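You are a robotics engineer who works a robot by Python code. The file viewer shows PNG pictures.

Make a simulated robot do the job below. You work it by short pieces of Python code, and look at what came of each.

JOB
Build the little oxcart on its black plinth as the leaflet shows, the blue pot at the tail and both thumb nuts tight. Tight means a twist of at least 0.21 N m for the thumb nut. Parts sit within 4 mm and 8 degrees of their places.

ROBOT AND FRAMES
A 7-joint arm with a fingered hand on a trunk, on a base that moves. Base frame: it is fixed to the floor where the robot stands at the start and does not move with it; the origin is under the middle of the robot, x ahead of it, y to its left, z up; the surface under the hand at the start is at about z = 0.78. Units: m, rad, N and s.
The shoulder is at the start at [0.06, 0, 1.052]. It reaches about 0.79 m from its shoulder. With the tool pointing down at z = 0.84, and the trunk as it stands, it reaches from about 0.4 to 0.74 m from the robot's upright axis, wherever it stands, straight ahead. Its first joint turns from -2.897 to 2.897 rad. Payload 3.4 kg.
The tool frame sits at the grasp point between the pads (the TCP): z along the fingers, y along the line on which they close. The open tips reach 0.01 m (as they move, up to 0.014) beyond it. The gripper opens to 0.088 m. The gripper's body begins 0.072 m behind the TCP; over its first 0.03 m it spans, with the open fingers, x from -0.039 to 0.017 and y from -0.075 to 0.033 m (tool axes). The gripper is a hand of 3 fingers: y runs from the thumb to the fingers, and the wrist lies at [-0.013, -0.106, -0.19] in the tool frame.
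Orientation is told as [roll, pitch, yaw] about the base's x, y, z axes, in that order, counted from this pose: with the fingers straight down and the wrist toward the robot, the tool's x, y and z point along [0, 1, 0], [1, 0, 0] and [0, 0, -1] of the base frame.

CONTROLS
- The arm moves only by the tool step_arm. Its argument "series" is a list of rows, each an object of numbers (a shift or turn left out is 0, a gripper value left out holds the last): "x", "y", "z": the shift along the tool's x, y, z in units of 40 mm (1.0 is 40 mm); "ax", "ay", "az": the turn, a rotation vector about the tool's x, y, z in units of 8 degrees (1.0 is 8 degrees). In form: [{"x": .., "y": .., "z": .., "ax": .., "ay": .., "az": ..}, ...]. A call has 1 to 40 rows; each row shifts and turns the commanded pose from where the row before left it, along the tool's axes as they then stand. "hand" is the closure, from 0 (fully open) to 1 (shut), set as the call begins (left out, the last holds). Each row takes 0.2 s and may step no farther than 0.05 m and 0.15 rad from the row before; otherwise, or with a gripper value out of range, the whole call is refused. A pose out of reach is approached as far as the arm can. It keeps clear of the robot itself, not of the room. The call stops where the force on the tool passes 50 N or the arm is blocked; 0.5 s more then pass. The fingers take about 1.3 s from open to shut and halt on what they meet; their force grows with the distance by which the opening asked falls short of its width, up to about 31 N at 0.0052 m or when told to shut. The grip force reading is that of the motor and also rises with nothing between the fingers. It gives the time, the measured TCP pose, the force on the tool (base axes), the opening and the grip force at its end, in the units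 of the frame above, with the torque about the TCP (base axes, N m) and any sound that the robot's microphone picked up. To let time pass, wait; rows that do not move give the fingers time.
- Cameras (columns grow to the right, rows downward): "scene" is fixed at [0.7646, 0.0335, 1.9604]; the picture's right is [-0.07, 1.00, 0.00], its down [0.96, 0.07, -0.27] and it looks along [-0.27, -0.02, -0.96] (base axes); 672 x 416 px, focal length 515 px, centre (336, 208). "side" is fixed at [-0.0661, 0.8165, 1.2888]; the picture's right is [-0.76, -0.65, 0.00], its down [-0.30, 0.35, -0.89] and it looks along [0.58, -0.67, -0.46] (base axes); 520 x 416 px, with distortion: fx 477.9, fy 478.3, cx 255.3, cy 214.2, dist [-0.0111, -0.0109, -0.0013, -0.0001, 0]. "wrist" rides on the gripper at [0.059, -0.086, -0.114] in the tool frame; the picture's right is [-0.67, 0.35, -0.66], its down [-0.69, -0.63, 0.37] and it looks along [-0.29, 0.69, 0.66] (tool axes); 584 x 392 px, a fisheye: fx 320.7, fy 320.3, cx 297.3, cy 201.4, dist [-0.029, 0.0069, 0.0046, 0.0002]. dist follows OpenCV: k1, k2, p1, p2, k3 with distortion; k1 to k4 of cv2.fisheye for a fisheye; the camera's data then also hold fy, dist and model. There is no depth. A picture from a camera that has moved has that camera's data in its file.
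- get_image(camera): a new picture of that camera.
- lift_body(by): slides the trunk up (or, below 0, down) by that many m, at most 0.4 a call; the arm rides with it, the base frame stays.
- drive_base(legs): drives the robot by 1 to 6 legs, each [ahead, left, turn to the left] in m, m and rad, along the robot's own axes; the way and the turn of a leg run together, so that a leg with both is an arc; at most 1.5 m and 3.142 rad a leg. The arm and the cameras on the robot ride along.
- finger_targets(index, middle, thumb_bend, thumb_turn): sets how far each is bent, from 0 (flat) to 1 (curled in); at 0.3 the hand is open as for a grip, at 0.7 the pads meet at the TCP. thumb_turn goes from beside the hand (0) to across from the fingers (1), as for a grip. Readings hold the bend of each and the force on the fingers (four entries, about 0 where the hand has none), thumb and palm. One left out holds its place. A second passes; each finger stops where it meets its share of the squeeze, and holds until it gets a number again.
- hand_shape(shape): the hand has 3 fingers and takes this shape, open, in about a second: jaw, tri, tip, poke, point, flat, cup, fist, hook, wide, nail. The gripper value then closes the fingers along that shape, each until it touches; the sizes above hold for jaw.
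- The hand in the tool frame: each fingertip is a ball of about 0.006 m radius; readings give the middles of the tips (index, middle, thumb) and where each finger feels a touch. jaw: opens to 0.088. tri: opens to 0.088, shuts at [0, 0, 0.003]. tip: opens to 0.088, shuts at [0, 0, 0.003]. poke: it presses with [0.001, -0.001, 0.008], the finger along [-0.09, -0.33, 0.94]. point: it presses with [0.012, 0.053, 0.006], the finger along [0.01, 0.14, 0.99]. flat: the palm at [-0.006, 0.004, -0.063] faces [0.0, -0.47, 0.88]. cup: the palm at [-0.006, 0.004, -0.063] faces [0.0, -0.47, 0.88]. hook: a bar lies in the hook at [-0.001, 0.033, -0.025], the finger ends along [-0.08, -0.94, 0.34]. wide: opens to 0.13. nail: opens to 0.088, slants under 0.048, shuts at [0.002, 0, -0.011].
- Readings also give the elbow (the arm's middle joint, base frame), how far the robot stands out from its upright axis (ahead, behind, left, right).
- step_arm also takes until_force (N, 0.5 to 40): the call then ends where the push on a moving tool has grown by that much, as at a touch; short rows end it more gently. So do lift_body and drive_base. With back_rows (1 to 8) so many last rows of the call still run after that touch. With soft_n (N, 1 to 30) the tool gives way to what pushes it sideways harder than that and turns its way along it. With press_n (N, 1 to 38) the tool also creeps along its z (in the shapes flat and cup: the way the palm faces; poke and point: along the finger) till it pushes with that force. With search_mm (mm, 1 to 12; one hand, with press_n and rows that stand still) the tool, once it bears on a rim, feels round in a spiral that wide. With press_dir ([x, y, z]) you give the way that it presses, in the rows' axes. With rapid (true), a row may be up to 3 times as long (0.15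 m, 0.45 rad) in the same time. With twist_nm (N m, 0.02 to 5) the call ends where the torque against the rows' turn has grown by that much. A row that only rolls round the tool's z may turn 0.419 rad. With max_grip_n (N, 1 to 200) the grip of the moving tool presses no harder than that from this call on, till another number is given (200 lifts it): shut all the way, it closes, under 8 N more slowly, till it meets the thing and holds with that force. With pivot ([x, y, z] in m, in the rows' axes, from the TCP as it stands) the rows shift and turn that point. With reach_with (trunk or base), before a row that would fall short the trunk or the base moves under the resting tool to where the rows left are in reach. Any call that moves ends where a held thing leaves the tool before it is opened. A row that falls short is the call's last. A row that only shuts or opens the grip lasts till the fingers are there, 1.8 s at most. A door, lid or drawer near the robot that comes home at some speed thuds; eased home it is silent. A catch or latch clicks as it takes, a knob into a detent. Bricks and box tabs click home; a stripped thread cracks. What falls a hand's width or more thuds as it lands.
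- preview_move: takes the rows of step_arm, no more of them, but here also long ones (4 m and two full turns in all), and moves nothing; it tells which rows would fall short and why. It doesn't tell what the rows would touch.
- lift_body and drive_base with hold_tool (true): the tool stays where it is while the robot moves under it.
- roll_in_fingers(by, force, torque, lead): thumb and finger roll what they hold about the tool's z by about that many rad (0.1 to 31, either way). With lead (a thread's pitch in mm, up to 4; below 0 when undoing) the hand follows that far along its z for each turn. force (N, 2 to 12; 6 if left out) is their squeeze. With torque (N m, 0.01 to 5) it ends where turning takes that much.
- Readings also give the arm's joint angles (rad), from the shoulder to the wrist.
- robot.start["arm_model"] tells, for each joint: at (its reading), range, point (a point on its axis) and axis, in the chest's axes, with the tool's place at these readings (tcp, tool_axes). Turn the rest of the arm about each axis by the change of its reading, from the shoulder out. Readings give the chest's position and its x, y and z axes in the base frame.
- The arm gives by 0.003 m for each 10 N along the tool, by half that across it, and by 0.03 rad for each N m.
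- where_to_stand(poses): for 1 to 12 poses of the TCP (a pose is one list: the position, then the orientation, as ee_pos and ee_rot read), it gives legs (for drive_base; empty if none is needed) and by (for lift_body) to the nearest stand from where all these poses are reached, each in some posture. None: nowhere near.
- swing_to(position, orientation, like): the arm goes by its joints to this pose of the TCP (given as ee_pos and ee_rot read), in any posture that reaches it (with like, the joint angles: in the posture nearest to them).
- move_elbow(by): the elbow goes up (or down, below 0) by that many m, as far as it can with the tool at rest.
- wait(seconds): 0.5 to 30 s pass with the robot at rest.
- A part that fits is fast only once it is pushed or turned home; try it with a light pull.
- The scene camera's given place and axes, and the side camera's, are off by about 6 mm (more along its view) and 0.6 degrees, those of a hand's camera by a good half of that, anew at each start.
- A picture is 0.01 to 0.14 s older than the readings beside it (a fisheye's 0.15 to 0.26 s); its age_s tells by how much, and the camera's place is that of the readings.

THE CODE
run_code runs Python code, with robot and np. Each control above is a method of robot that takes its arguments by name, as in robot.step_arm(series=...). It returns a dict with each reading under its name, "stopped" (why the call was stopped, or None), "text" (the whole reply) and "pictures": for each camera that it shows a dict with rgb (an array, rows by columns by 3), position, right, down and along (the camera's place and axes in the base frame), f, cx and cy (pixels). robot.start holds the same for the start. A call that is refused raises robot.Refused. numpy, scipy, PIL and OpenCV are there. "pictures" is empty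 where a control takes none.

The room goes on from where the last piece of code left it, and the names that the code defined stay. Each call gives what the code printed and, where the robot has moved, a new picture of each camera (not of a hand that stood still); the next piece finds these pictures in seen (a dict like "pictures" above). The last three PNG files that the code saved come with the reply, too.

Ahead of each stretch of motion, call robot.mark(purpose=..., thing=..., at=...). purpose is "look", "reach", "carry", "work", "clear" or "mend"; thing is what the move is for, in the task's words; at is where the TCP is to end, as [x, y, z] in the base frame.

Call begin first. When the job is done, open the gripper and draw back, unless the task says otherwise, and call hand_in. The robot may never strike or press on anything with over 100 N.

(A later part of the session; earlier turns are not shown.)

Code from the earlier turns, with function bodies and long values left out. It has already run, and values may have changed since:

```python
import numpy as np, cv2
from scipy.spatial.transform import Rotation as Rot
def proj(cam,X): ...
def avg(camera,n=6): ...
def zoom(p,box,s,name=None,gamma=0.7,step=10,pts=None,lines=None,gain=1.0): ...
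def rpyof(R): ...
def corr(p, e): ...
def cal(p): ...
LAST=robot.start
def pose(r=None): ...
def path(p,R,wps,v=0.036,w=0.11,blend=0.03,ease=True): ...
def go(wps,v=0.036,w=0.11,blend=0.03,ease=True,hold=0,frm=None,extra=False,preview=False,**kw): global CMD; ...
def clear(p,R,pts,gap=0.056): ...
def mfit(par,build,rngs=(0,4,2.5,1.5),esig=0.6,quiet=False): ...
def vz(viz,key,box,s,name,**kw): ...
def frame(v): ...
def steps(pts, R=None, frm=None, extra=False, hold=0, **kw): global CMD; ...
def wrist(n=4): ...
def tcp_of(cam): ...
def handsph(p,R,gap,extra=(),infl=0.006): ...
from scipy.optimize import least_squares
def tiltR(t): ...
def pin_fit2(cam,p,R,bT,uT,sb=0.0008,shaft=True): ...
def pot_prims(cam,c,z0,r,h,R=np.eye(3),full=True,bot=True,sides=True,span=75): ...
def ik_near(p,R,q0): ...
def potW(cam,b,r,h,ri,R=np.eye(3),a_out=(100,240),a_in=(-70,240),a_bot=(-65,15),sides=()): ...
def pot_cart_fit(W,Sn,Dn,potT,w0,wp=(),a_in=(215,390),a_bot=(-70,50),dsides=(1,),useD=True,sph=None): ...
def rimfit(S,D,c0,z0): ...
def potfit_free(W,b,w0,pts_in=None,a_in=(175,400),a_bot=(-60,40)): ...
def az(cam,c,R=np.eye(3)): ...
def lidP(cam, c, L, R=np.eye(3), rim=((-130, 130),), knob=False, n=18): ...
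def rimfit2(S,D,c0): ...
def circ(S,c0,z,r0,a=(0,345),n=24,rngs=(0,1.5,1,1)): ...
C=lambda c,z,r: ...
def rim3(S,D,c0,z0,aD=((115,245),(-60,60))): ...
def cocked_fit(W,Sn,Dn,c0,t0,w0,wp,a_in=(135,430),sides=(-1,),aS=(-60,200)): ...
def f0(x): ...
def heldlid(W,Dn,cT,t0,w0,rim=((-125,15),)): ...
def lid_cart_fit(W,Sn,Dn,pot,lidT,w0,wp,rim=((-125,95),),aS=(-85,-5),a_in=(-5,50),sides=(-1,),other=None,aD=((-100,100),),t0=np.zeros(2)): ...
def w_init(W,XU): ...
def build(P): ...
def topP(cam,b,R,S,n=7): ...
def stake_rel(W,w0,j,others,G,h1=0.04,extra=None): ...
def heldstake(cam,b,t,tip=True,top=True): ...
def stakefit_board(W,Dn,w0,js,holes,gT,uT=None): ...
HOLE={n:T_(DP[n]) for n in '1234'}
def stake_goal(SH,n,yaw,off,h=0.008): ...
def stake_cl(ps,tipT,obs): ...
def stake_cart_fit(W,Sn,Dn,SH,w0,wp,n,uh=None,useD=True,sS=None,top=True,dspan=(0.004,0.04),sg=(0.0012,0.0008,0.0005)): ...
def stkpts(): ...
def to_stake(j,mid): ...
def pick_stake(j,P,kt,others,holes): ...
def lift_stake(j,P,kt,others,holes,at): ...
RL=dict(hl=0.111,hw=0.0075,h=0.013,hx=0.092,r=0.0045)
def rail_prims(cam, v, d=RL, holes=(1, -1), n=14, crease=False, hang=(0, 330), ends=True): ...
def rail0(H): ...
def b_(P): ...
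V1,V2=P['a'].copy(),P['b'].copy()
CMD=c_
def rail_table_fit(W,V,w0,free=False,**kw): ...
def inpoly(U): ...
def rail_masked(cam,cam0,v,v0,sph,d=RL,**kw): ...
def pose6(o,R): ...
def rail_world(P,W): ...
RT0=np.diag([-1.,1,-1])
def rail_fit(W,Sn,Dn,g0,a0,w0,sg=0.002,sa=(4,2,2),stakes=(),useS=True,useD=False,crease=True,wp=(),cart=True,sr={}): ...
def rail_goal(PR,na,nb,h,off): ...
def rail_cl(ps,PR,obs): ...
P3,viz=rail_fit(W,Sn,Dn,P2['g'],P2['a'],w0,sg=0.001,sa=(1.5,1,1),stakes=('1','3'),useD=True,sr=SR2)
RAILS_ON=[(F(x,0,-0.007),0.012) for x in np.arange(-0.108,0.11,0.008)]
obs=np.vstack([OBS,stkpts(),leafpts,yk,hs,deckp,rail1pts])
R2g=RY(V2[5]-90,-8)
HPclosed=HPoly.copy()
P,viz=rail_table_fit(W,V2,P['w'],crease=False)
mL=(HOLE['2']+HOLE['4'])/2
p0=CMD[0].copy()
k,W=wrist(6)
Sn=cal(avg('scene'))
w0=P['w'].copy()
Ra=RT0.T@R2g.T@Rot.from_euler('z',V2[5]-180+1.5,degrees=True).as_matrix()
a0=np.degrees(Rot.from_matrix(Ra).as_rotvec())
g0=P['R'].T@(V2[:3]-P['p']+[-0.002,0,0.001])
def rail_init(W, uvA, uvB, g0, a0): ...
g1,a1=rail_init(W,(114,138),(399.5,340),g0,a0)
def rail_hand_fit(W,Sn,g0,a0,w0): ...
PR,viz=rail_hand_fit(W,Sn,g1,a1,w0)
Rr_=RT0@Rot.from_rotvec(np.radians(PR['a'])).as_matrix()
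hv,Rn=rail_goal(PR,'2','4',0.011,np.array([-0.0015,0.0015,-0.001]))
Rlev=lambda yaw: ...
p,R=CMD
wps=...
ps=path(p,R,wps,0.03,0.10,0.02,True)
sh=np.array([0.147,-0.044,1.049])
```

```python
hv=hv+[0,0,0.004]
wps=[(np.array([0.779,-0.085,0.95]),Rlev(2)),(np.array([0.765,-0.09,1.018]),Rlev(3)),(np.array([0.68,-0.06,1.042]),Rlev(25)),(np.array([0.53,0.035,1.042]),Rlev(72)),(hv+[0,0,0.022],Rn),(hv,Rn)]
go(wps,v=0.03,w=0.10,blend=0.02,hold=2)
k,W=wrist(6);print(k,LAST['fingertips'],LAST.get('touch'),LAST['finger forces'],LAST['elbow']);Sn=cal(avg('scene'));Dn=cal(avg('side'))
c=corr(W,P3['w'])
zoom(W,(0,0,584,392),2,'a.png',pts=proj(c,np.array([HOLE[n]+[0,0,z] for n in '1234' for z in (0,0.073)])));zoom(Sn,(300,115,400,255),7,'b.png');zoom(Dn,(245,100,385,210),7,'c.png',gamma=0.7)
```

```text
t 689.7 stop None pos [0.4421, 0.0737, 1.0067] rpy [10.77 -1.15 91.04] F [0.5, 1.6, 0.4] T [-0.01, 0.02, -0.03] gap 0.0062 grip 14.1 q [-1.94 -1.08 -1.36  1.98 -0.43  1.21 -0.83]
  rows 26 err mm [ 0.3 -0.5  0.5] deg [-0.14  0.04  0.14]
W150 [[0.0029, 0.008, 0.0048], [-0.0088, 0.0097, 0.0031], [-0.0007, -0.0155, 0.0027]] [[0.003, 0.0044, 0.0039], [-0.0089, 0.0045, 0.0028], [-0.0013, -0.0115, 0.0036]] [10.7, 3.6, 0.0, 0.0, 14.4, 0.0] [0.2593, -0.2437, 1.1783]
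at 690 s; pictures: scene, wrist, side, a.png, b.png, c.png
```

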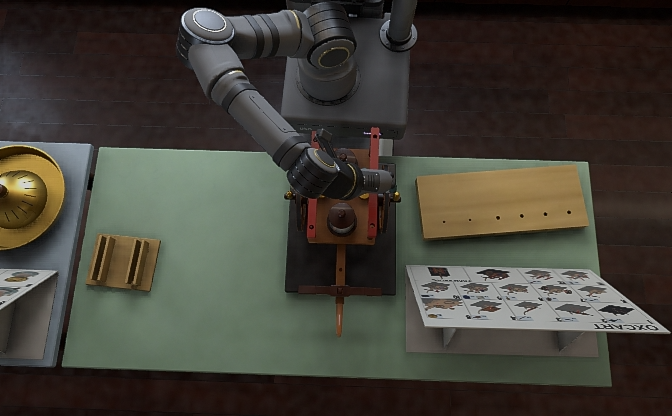

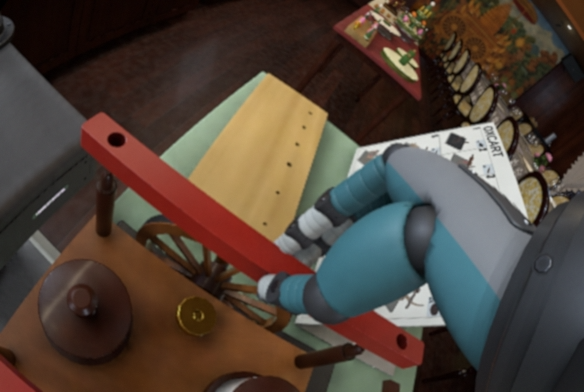

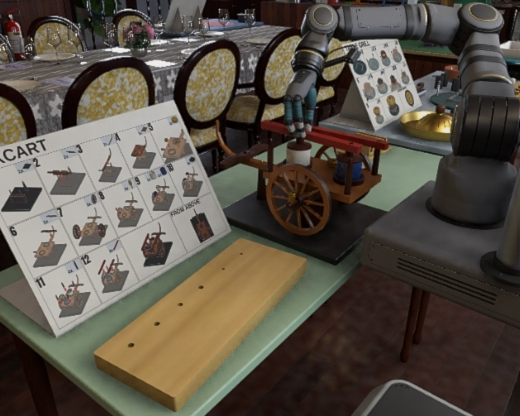

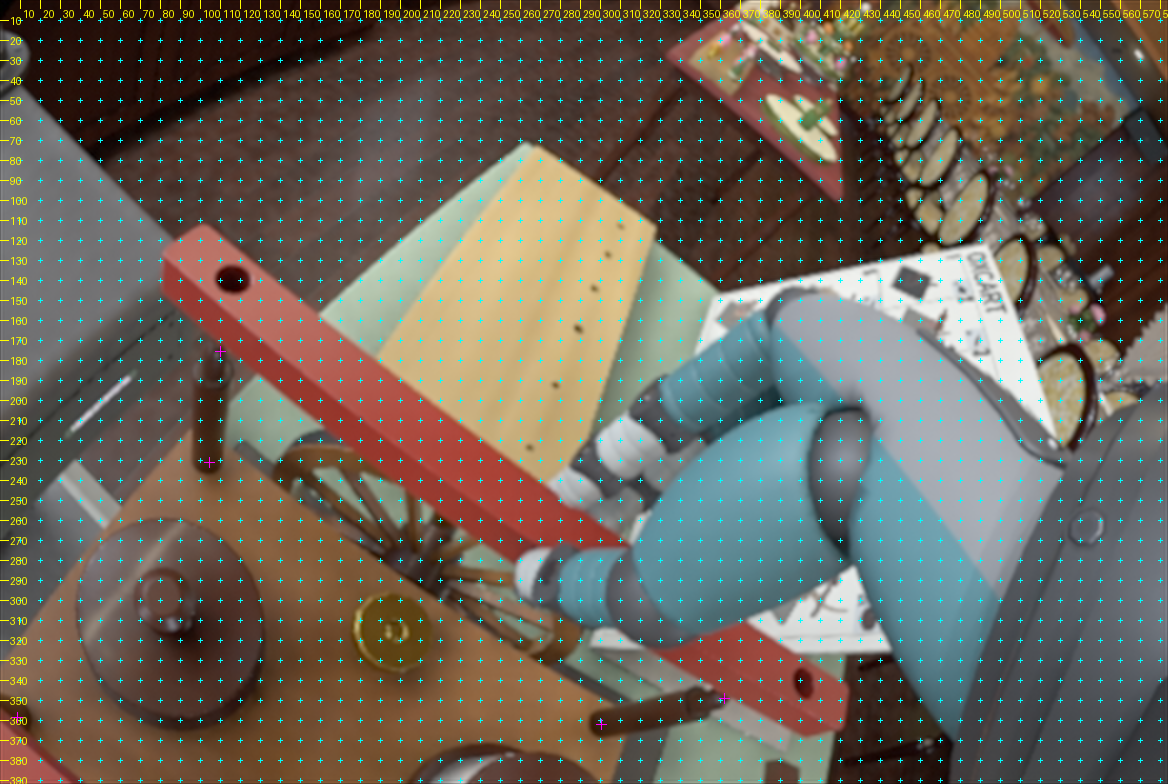

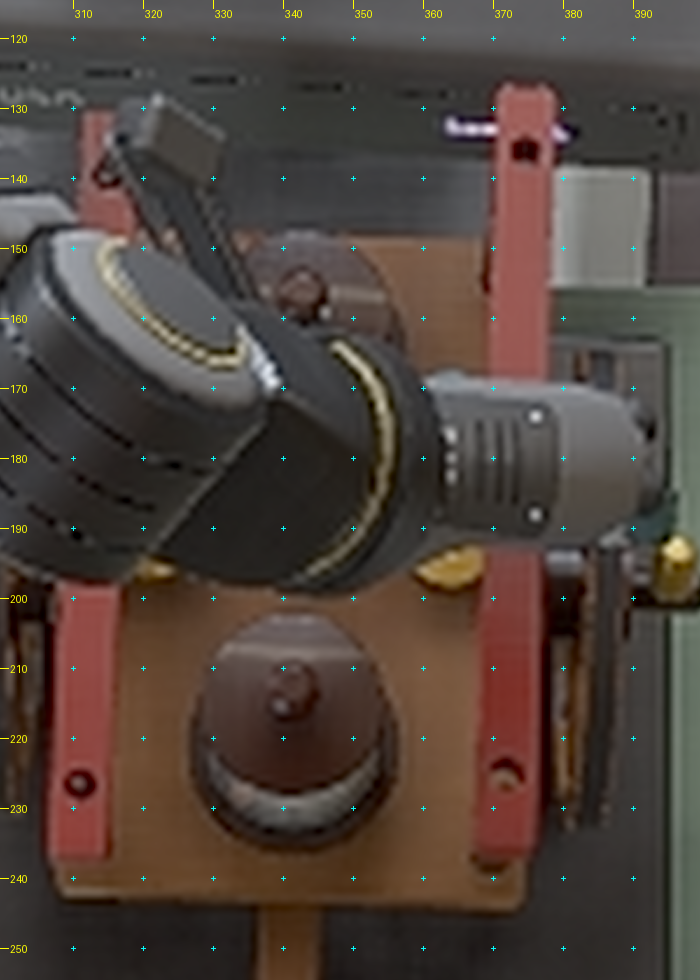

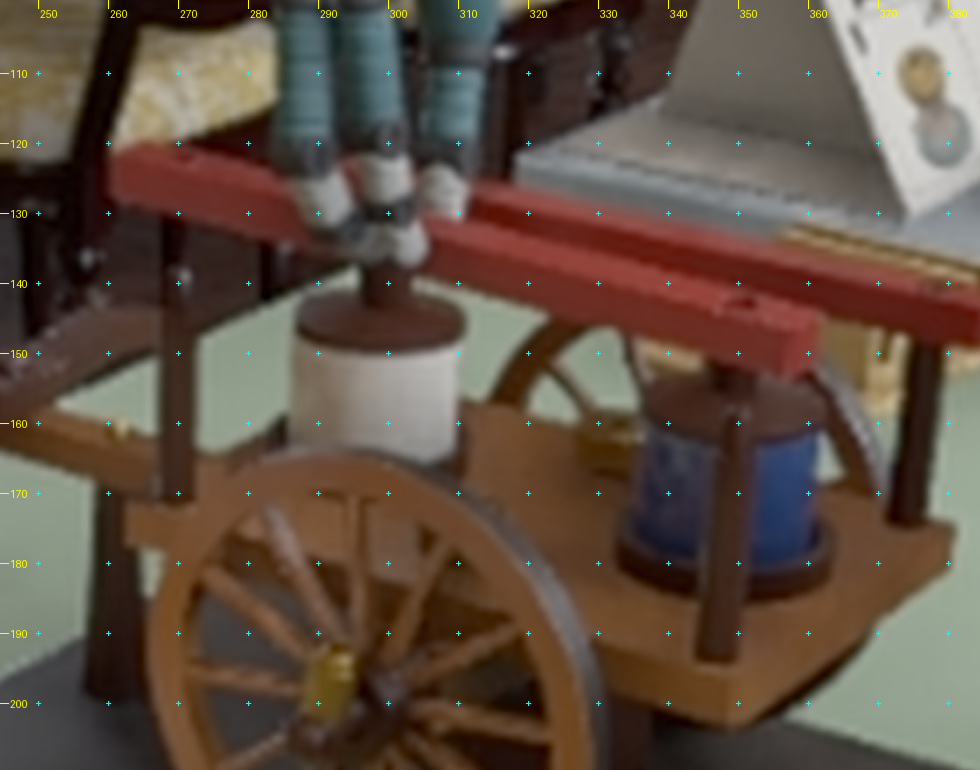

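```python
RAILS_ON+= [(np.array([0.21,y,z]),0.055) for y in np.arange(-0.16,0.09,0.04) for z in (0.84,0.87)]
w0=w_init(W,[(HOLE['2'],np.array([104.5,229.5])),(HOLE['4'],np.array([301,361]))])
g1,a1=rail_init(W,(116.2,139.3),(401.5,341),PR['g'],PR['a']);print(g1,a1)
SRL={('W','2'):(0.006,0.05),('W','4'):(0.006,0.05),('D','4'):(0.012,0.04),('D','2'):(0.022,0.042)}
P,viz=rail_fit(W,Sn,Dn,g1,a1,w0,sg=0.001,sa=(1.5,1,1),stakes=('2','4'),useD=True,sr=SRL)
vz(viz,'W',(20,90,440,390),3,'a.png');vz(viz,'S',(300,115,400,255),7,'b.png');vz(viz,'D',(245,100,385,210),7,'c.png')
```

```text
[ 0.0076 -0.0029  0.0011] [ -1.3005 -10.9757   1.0004]
W [-0.24, -0.45, 0.01, 0.29, 0.15, 0.27, -0.6, -0.18, -0.23, 0.41, -0.05, -0.05, 0.38, 0.67, -0.25, -0.04, 0.04, -0.11, 0.15, 0.04, -0.22, 0.09, 0.35]
S [0.06, -0.12, 0.04, -0.33, -0.24, -0.55, -0.86, 0.01, 0.05, -0.02, -0.12, -0.08, -0.02]
D [0.2, -0.34, -0.35, 0.68, -0.54, 0.04, 0.01, -0.0, -0.1, -0.16, 0.09, 0.46, 0.31, -0.4, -0.14, -0.17]
  c [-0.0066  0.008  -0.1481] +- [0.0002 0.0002 0.0777]
  g [ 0.0084 -0.003   0.0012] +- [0.0002 0.0001 0.0001]
  a [ -2.1636 -11.6657   0.3771] +- [0.4002 0.1204 0.0909]
  ds [-0.0002  0.0003  0.0001] +- [0.0004 0.0003 0.0005]
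  dd [ 0.      0.0001 -0.0002] +- [0.0005 0.0005 0.0003]
  d2 [-0.      0.0001] +- [0.0002 0.0002]
  t2 [-0.0392  0.0038] +- [0.2325 0.224 ]
  d4 [-0.0002  0.    ] +- [0.0002 0.0002]
  t4 [-0.079   0.0609] +- [0.222  0.2305]
  w [-0.001  -0.0008  0.0021 -0.0025 -0.      0.0028] +- [0.0004 0.0004 0.0003 0.0016 0.0016 0.0014]
tcp [0.4418 0.0756 1.0069] [10.75 -1.15 90.93] vs cmd [0.  1.4 0.7] vs read [-0.3  1.9  0.2]
rail [ 0.4333  0.0724  1.0072 -0.9739 -0.9153  1.5038]
hole bottom [0.3414 0.0697 0.992 ] stake top [0.3395 0.0689 0.977 ] to go [ -1.9  -0.8 -14.9]
hole bottom [0.5257 0.0746 0.9949] stake top [0.5235 0.0766 0.977 ] to go [ -2.3   2.  -17.9]
at 690 s; pictures: a.png, b.png, c.png
```

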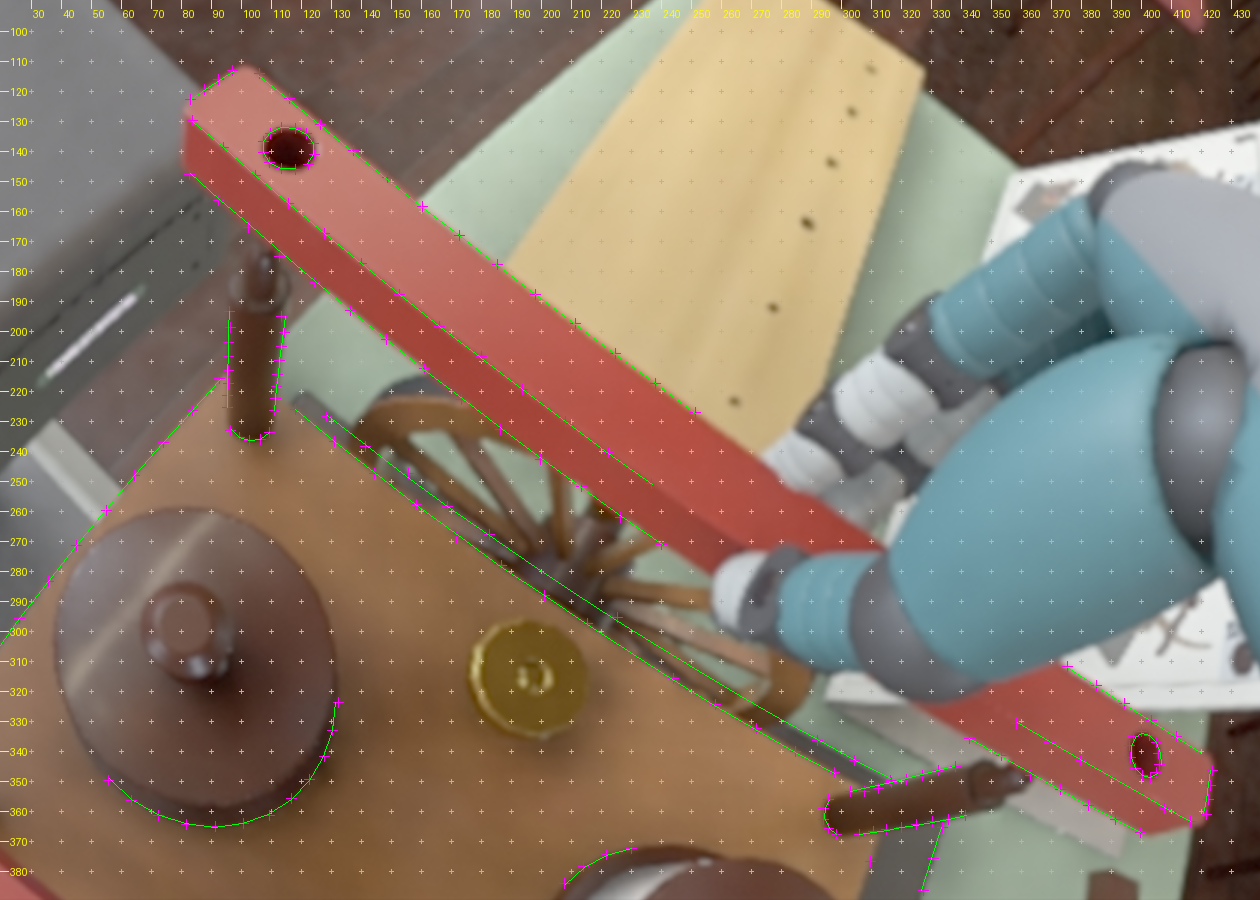

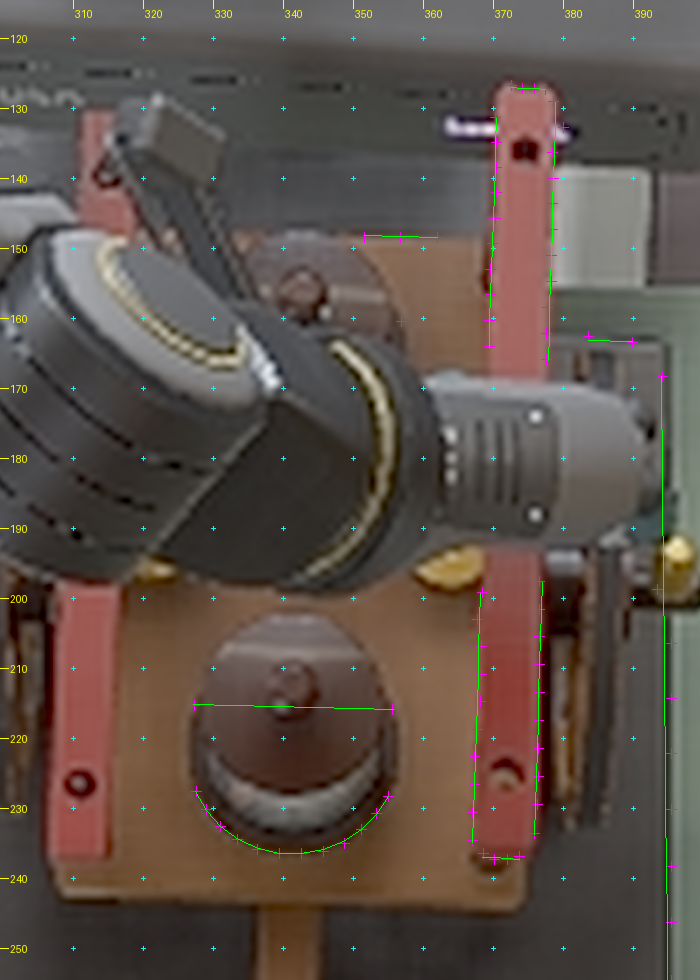

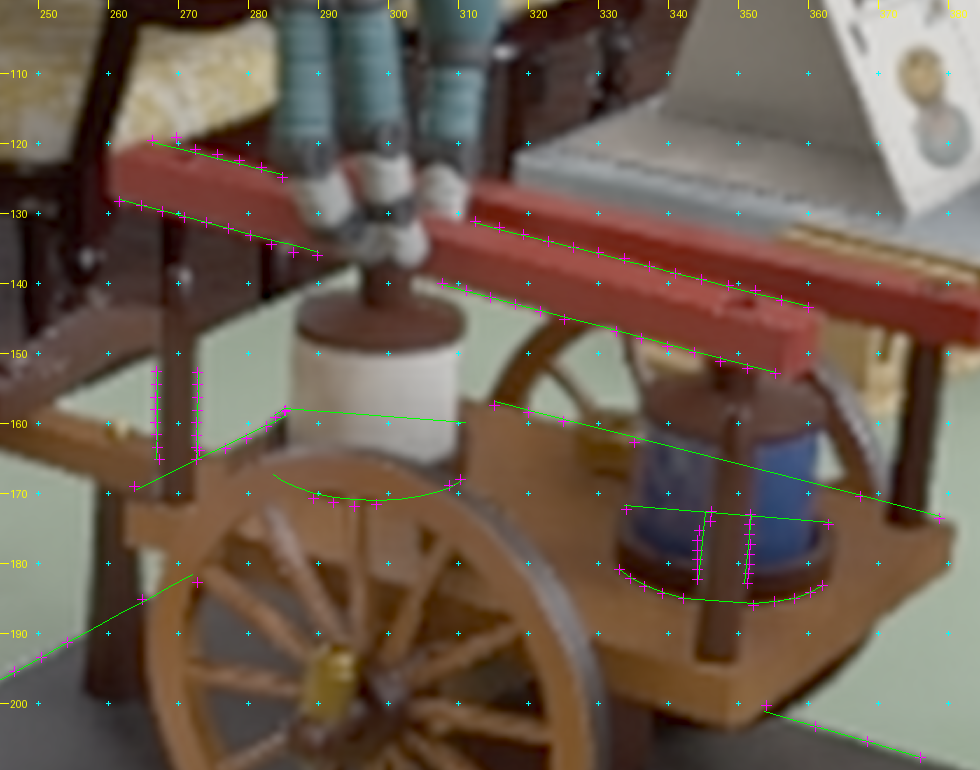

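```python
def rail_corr(P,h):
    a,b=P['tops'];e=b-a;Rd=Rot.from_euler('z',np.arctan2(e[1],e[0])).as_matrix();od=(a+b)/2+[0,0,h+RL['h']]
    F,Rc=frame(P['v']);dR=Rd@Rc.T;o=P['v'][:3]
    pn=od+dR@(P['p']-o);return CMD[0]+(pn-P['p']),dR@CMD[1]
pn,Rn2=rail_corr(P,0.0035);print(pn-CMD[0],np.degrees(Rot.from_matrix(Rn2@CMD[1].T).as_rotvec()))
p0,R0_=CMD
go([(pn+[0,0,0.005],Rn2),(pn,Rn2)],v=0.006,blend=0.002,ease=False,hold=2,until_force=3.0)
k,W=wrist(6);print(k);Sn=cal(avg('scene'));Dn=cal(avg('side'))
SRL={('W','2'):(0.006,0.046),('W','4'):(0.006,0.046),('D','4'):(0.012,0.04),('D','2'):(0.022,0.042)}
P2,viz=rail_fit(W,Sn,Dn,P['g'],P['a'],P['w'],sg=0.001,sa=(1.5,1,1),stakes=('2','4'),useD=True,sr=SRL)
vz(viz,'W',(20,90,440,390),3,'a.png');vz(viz,'S',(350,115,400,255),7,'b.png');vz(viz,'D',(245,110,385,210),7,'c.png')
```

```text
[-0.0019  0.0005 -0.013 ] [0.9423 0.9477 0.8785]
t 691.2 stop None pos [0.4431, 0.0743, 0.9934] rpy [11.63 -2.23 91.62] F [-0.2, 0.1, -0.6] T [0.0, 0.04, -0.01] gap 0.0062 grip 14.0 q [-1.95 -1.13 -1.39  2.   -0.46  1.2  -0.83]
  rows 5 err mm [ 3.3 -0.4  0.2] deg [-0.02 -0.03 -0.14]
W151
W [-0.15, -0.39, -0.06, 0.26, 0.11, 0.48, -0.73, -0.25, -0.19, 0.42, 0.02, -0.17, 0.42, 0.21, -0.33, -0.03, 0.04, 0.0, 0.19, 0.03, -0.17, 0.15, 0.45]
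S [0.03, -0.12, 0.06, -0.33, -0.29, -0.6, -0.82, 0.16, -0.0, 0.01, 0.06, 0.97, -0.2]
D [0.17, -0.38, -0.36, 0.67, -0.46, 0.04, -0.02, -0.01, -0.23, -0.08, -0.01, 0.3, 0.42, -0.27, -0.18, -0.2]
  c [-0.0066  0.008  -0.1949] +- [0.0002 0.0002 0.0783]
  g [ 0.0086 -0.003   0.0014] +- [0.0002 0.0001 0.0001]
  a [ -2.4633 -11.772    0.2894] +- [0.3931 0.1224 0.0918]
  ds [ 0.0001 -0.0002  0.    ] +- [0.0004 0.0003 0.0005]
  dd [-0.  0. -0.] +- [0.0005 0.0005 0.0003]
  d2 [0.0001 0.0001] +- [0.0002 0.0002]
  t2 [-0.0486 -0.0171] +- [0.2341 0.2261]
  d4 [-0.0002 -0.0001] +- [0.0002 0.0002]
  t4 [-0.0616  0.0935] +- [0.225  0.2317]
  w [-0.0008 -0.0029  0.0011 -0.0017  0.0028  0.0025] +- [0.0004 0.0005 0.0003 0.002  0.0019 0.0015]
tcp [0.4411 0.0767 0.9939] [11.65 -2.13 91.35] vs cmd [1.3 2.  0.7] vs read [-2.   2.4  0.5]
rail [ 0.4325  0.0735  0.9942 -0.288  -0.1372  1.884 ]
hole bottom [0.3404 0.0704 0.9802] stake top [0.3396 0.0691 0.977 ] to go [-0.8 -1.3 -3.2]
hole bottom [0.5247 0.0764 0.9806] stake top [0.5236 0.0763 0.977 ] to go [-1.1 -0.1 -3.6]
at 691 s; pictures: scene, wrist, side, a.png, b.png, c.png
```

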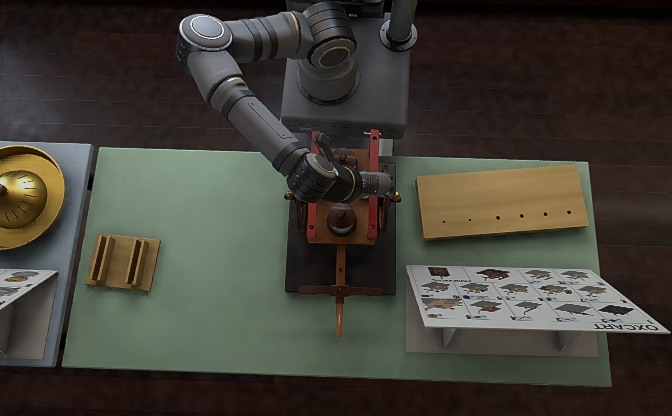

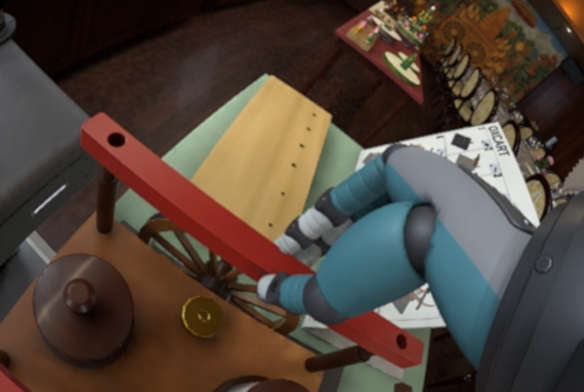

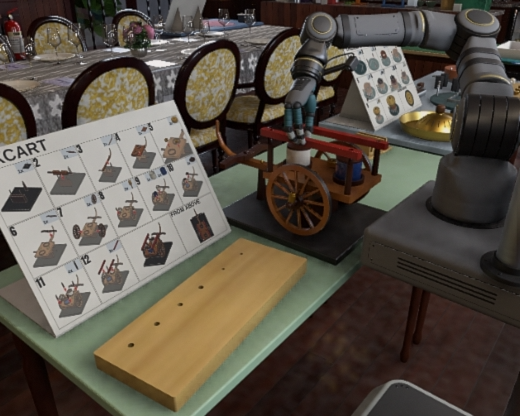

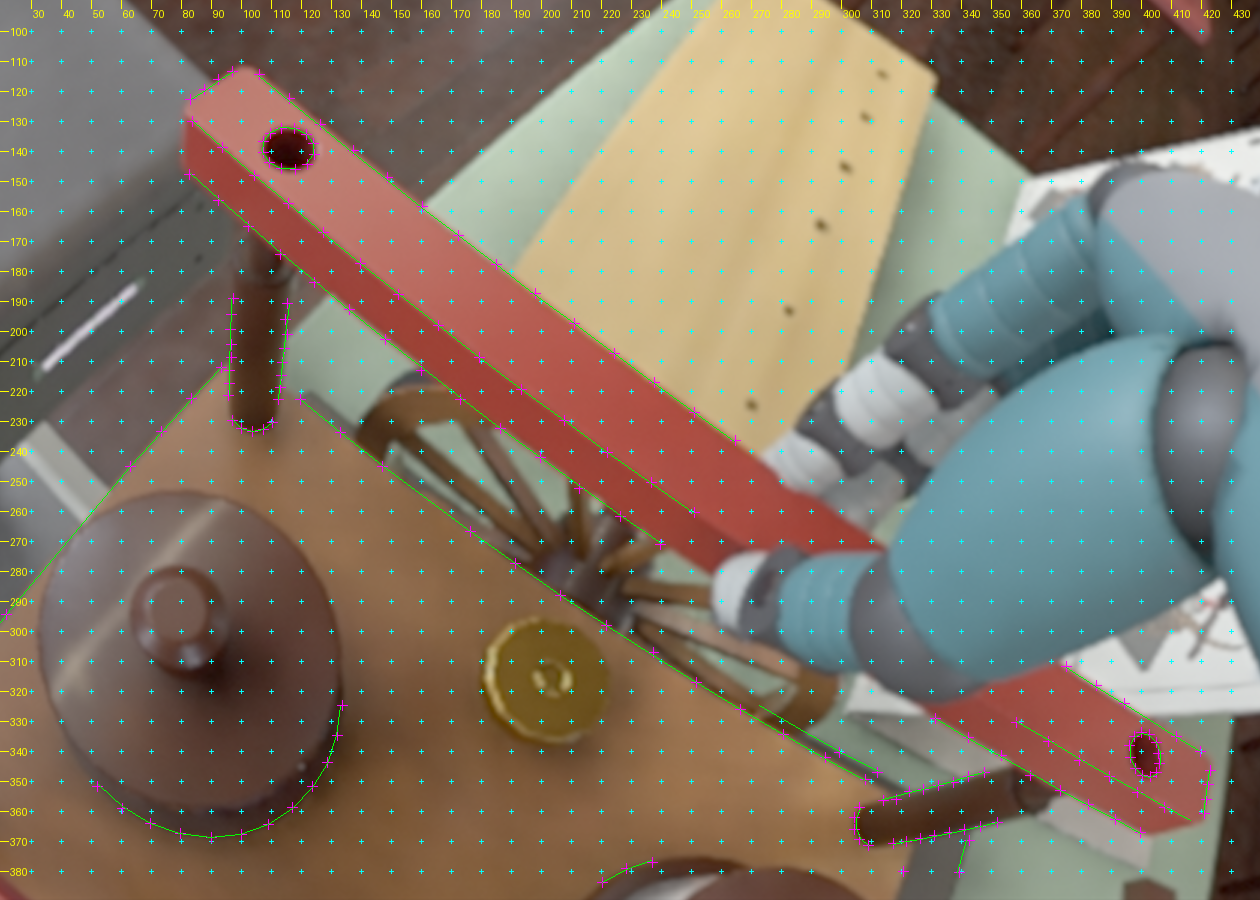

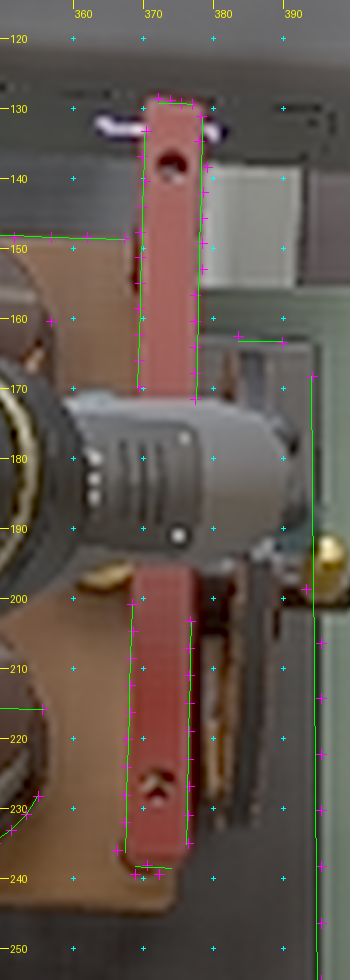

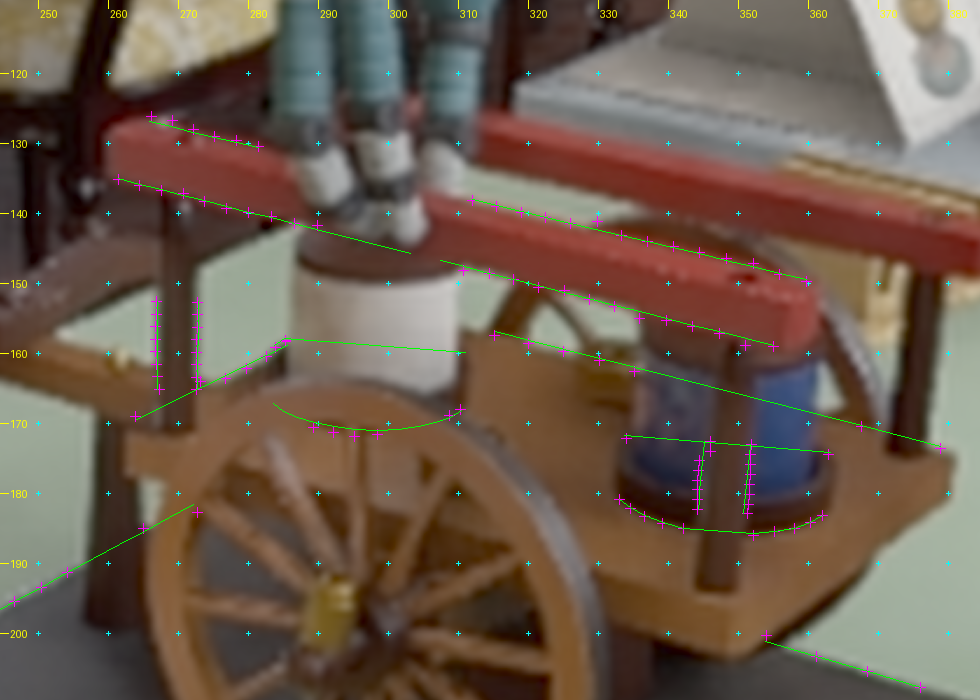

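```python
pn,Rn3=rail_corr(P2,0.0015);print(pn-CMD[0],np.degrees(Rot.from_matrix(Rn3@CMD[1].T).as_rotvec()))
z0=pose()[0][2]
steps([pn+[0,0,-z] for z in (0,0.0015,0.003,0.0045,0.0065,0.0085,0.0105,0.0125,0.014,0.0153,0.0165)],R=Rn3,hold=2,until_force=3.0)
print('travel',(z0-pose()[0][2])*1000,LAST.get('touch'))
k,W=wrist(6);print(k);Sn=cal(avg('scene'));Dn=cal(avg('side'))
SRL={('W','2'):(0.006,0.038),('W','4'):(0.006,0.038),('D','4'):(0.012,0.04),('D','2'):(0.022,0.042)}
g1,a1=P2['g'],P2['a']
P3,viz=rail_fit(W,Sn,Dn,g1,a1,P2['w'],sg=0.001,sa=(1.5,1,1),stakes=('2','4'),useD=True,sr=SRL)
vz(viz,'W',(20,90,440,390),3,'a.png');zoom(Sn,(350,115,400,255),7,'b.png');zoom(Dn,(245,110,385,210),7,'c.png',gamma=0.7)
```

```text
[-0.001  -0.0007 -0.0019] [0.2828 0.1475 0.3781]
t 692.6 stop stopped in row 5: the force on the tool changed by as much as was asked; the commanded pose now lies on the row's line, as far along as the tool got pos [0.4408, 0.0738, 0.9905] rpy [11.63 -2.64 92.02] F [0.3, -0.5, 1.2] T [-0.01, -0.01, 0.0] gap 0.0061 grip 14.0 q [-1.95 -1.14 -1.4   2.   -0.46  1.19 -0.84]
  err mm [ 1.9 -0.2 15.6] ff [10.7, 4.1, 0.0, 0.0, 14.8, 0.0] meanF None
travel 2.8999999999999027 [[0.0011, 0.0048, 0.0044], [-0.0097, 0.0048, 0.0029], [-0.0017, -0.011, 0.0035]]
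W152
W [-0.08, -0.53, -0.06, 0.15, 0.06, -0.59, 0.21, None, -0.03, 1.02, -0.18, 0.42, 1.09, 0.03, -1.21, -0.6, -0.05, 0.17, 0.02, -0.22, 0.12, 0.28]
S [0.06, -0.13, 0.14, -0.38, -0.18, -0.5, -0.92, -1.2, -0.89, 1.19, -0.7, -0.08, -0.12]
D [-0.17, -0.47, -0.31, -0.13, -0.42, 0.14, -0.05, -0.02, 0.15, -0.23, -0.09, 0.13, 0.27, -0.31, -0.12, -0.03]
  c [-0.0068  0.0081 -0.1322] +- [0.0002 0.0002 0.0803]
  g [ 0.0062 -0.0039  0.0006] +- [0.0002 0.0002 0.0002]
  a [ -3.7995 -10.317    0.4343] +- [0.7767 0.1349 0.1242]
  ds [-0.0004  0.0009  0.0002] +- [0.0004 0.0003 0.0005]
  dd [-0.      0.0001 -0.0001] +- [0.0005 0.0005 0.0003]
  d2 [-0.      0.0001] +- [0.0002 0.0002]
  t2 [-0.0121 -0.0408] +- [0.2379 0.23  ]
  d4 [-0.0005  0.0001] +- [0.0002 0.0002]
  t4 [-0.1022 -0.03  ] +- [0.2309 0.2346]
  w [ 0.0002 -0.0021  0.0018 -0.0023 -0.0011  0.0017] +- [0.0004 0.0005 0.0003 0.0022 0.002  0.0016]
tcp [0.4394 0.0761 0.9904] [11.64 -2.46 91.96] vs cmd None vs read [-1.4  2.3 -0.1]
rail [ 0.4333  0.0719  0.9909 -1.2652  1.3121  2.7885]
hole bottom [0.3409 0.0671 0.9792] stake top [0.3392 0.0689 0.977 ] to go [-1.7  1.8 -2.2]
hole bottom [0.5251 0.0761 0.975 ] stake top [0.5229 0.0768 0.977 ] to go [-2.2  0.7  2. ]
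at 693 s; pictures: scene, wrist, side, a.png, b.png, c.png
```

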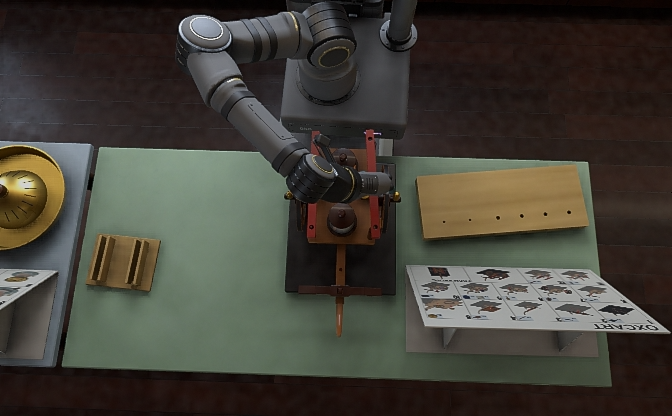

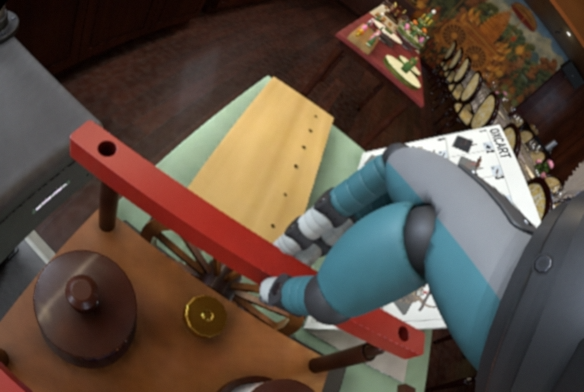

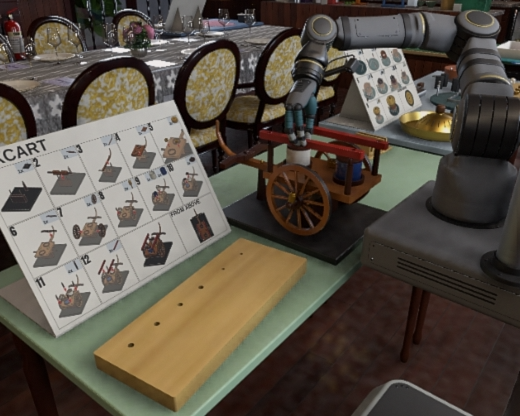

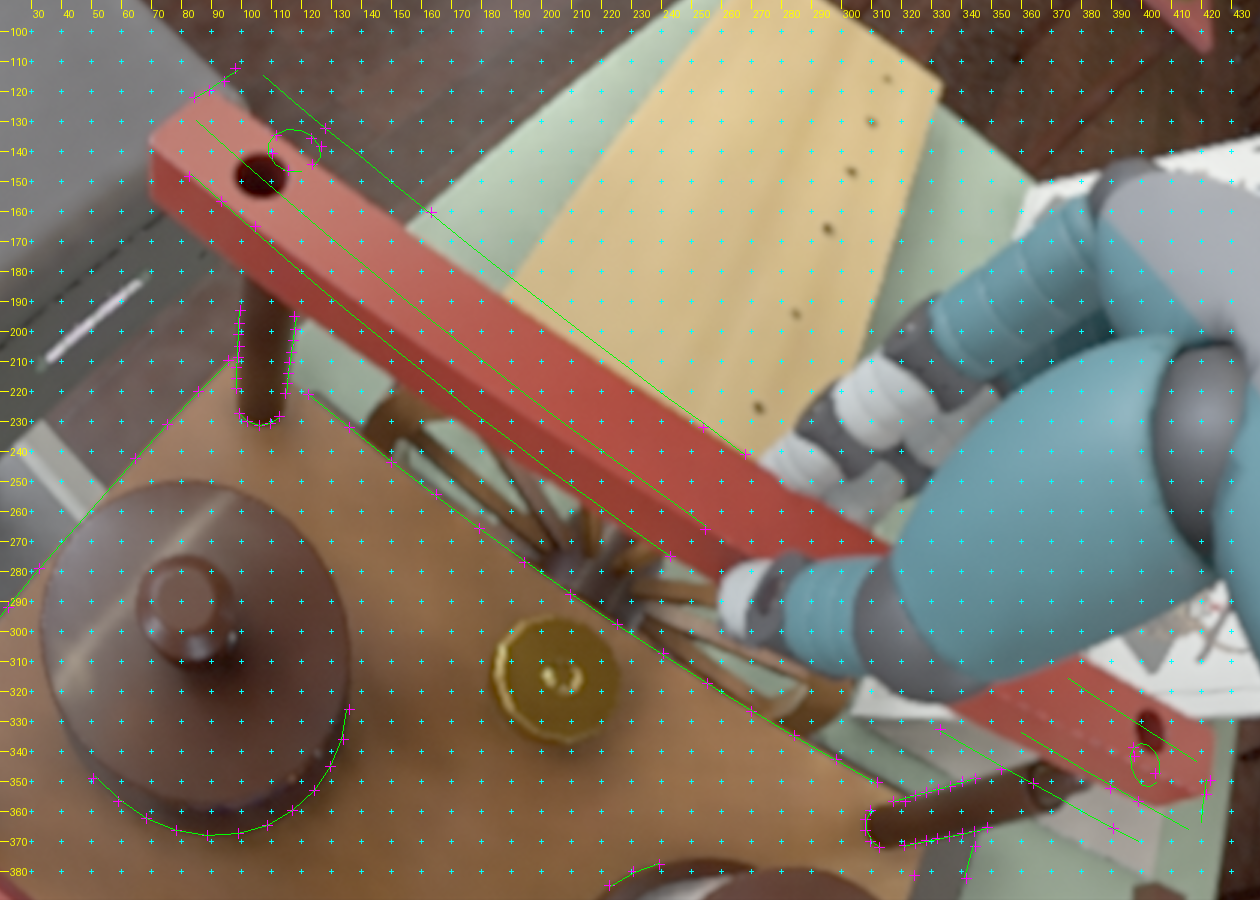

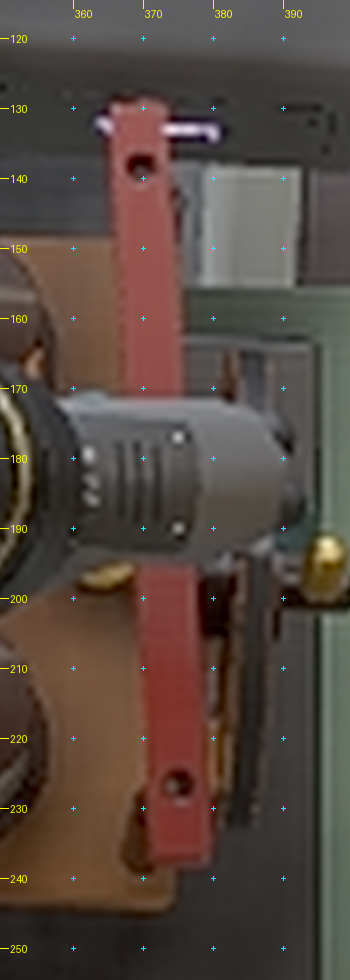

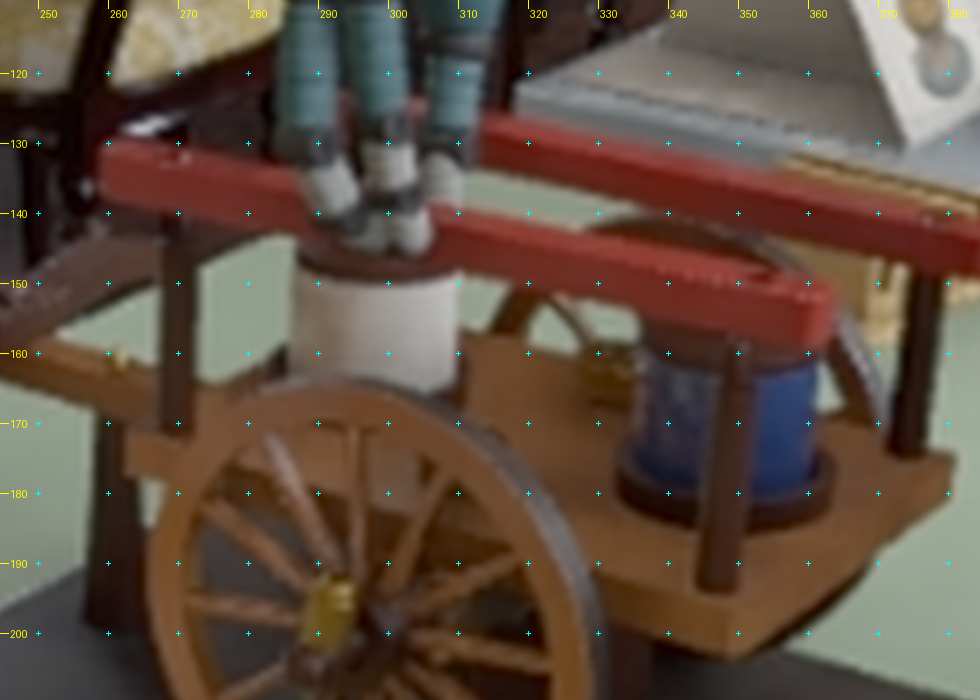

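```python
print(LAST['fingertips'],LAST['bend'],LAST['finger forces'])
g1,a1=rail_init(W,(106.5,148),(402.7,333),P2['g'],P2['a']+[0,1,3]);print(g1,a1)
P3,viz=rail_fit(W,Sn,Dn,g1,a1,P3['w'],sg=0.001,sa=(2.5,1,1),stakes=('2','4'),useD=True,sr=SRL)
vz(viz,'W',(20,90,440,390),3,'a.png');vz(viz,'S',(350,115,400,255),7,'b.png');vz(viz,'D',(245,110,385,210),7,'c.png')
Rr_=RT0@Rot.from_rotvec(np.radians(P3['a'])).as_matrix()
for t in LAST['touch']: print('contact in rail axes',Rr_.T@(np.array(t)-P3['g'])*1000)
```

```text
[[0.0029, 0.008, 0.0048], [-0.0088, 0.0097, 0.0031], [-0.0019, -0.0155, 0.0029]] [0.66, 0.67, 0.63, 1.0] [10.7, 4.1, 0.0, 0.0, 14.8, 0.0]
[ 0.0088 -0.0035  0.0023] [ -2.6841 -12.4022   3.8565]
W [-0.07, -0.44, -0.06, 0.04, 0.05, -0.69, -0.19, -0.22, 0.54, -0.02, -0.14, 0.43, 0.31, -0.38, -0.01, 0.08, -0.03, 0.18, 0.02, -0.21, 0.13, 0.28]
S [0.08, -0.13, 0.12, -0.34, -0.23, -0.58, -0.85, 0.06, 0.17, -0.3, 0.06, 0.17, -0.19]
D [-0.18, -0.5, -0.31, -0.11, -0.43, 0.15, -0.04, -0.01, -0.12, -0.1, 0.02, 0.29, 0.32, -0.27, -0.12, -0.04]
  c [-0.0068  0.0079 -0.1674] +- [0.0002 0.0002 0.0787]
  g [ 0.0079 -0.0041  0.001 ] +- [0.0002 0.0001 0.0001]
  a [ -2.0984 -11.4207   4.4875] +- [0.4076 0.1227 0.088 ]
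  ds [-0.0001  0.0002  0.0001] +- [0.0004 0.0003 0.0005]
  dd [-0.      0.     -0.0001] +- [0.0005 0.0005 0.0003]
  d2 [-0.      0.0001] +- [0.0002 0.0002]
  t2 [-0.0136 -0.0458] +- [0.2379 0.2299]
  d4 [-0.0004  0.    ] +- [0.0002 0.0002]
  t4 [-0.0968 -0.0206] +- [0.2309 0.2345]
  w [ 0.0002 -0.0022  0.0017 -0.0033 -0.0004  0.0025] +- [0.0004 0.0005 0.0003 0.0022 0.0019 0.0015]
tcp [0.4395 0.076  0.9905] [11.63 -2.44 91.88] vs cmd None vs read [-1.3  2.2 -0. ]
rail [0.4317 0.0716 0.9909 0.8105 0.0701 6.5501]
hole bottom [0.34   0.0613 0.9772] stake top [0.3393 0.0689 0.977 ] to go [-0.8  7.6 -0.2]
hole bottom [0.5232 0.0823 0.977 ] stake top [0.5231 0.0765 0.977 ] to go [-0.2 -5.8  0.1]
contact in rail axes [ 6.7141  8.483  -4.3913]
contact in rail axes [17.5619  7.6168 -5.0733]
contact in rail axes [ 8.3416 -7.5053 -4.5187]
at 693 s; pictures: a.png, b.png, c.png
```

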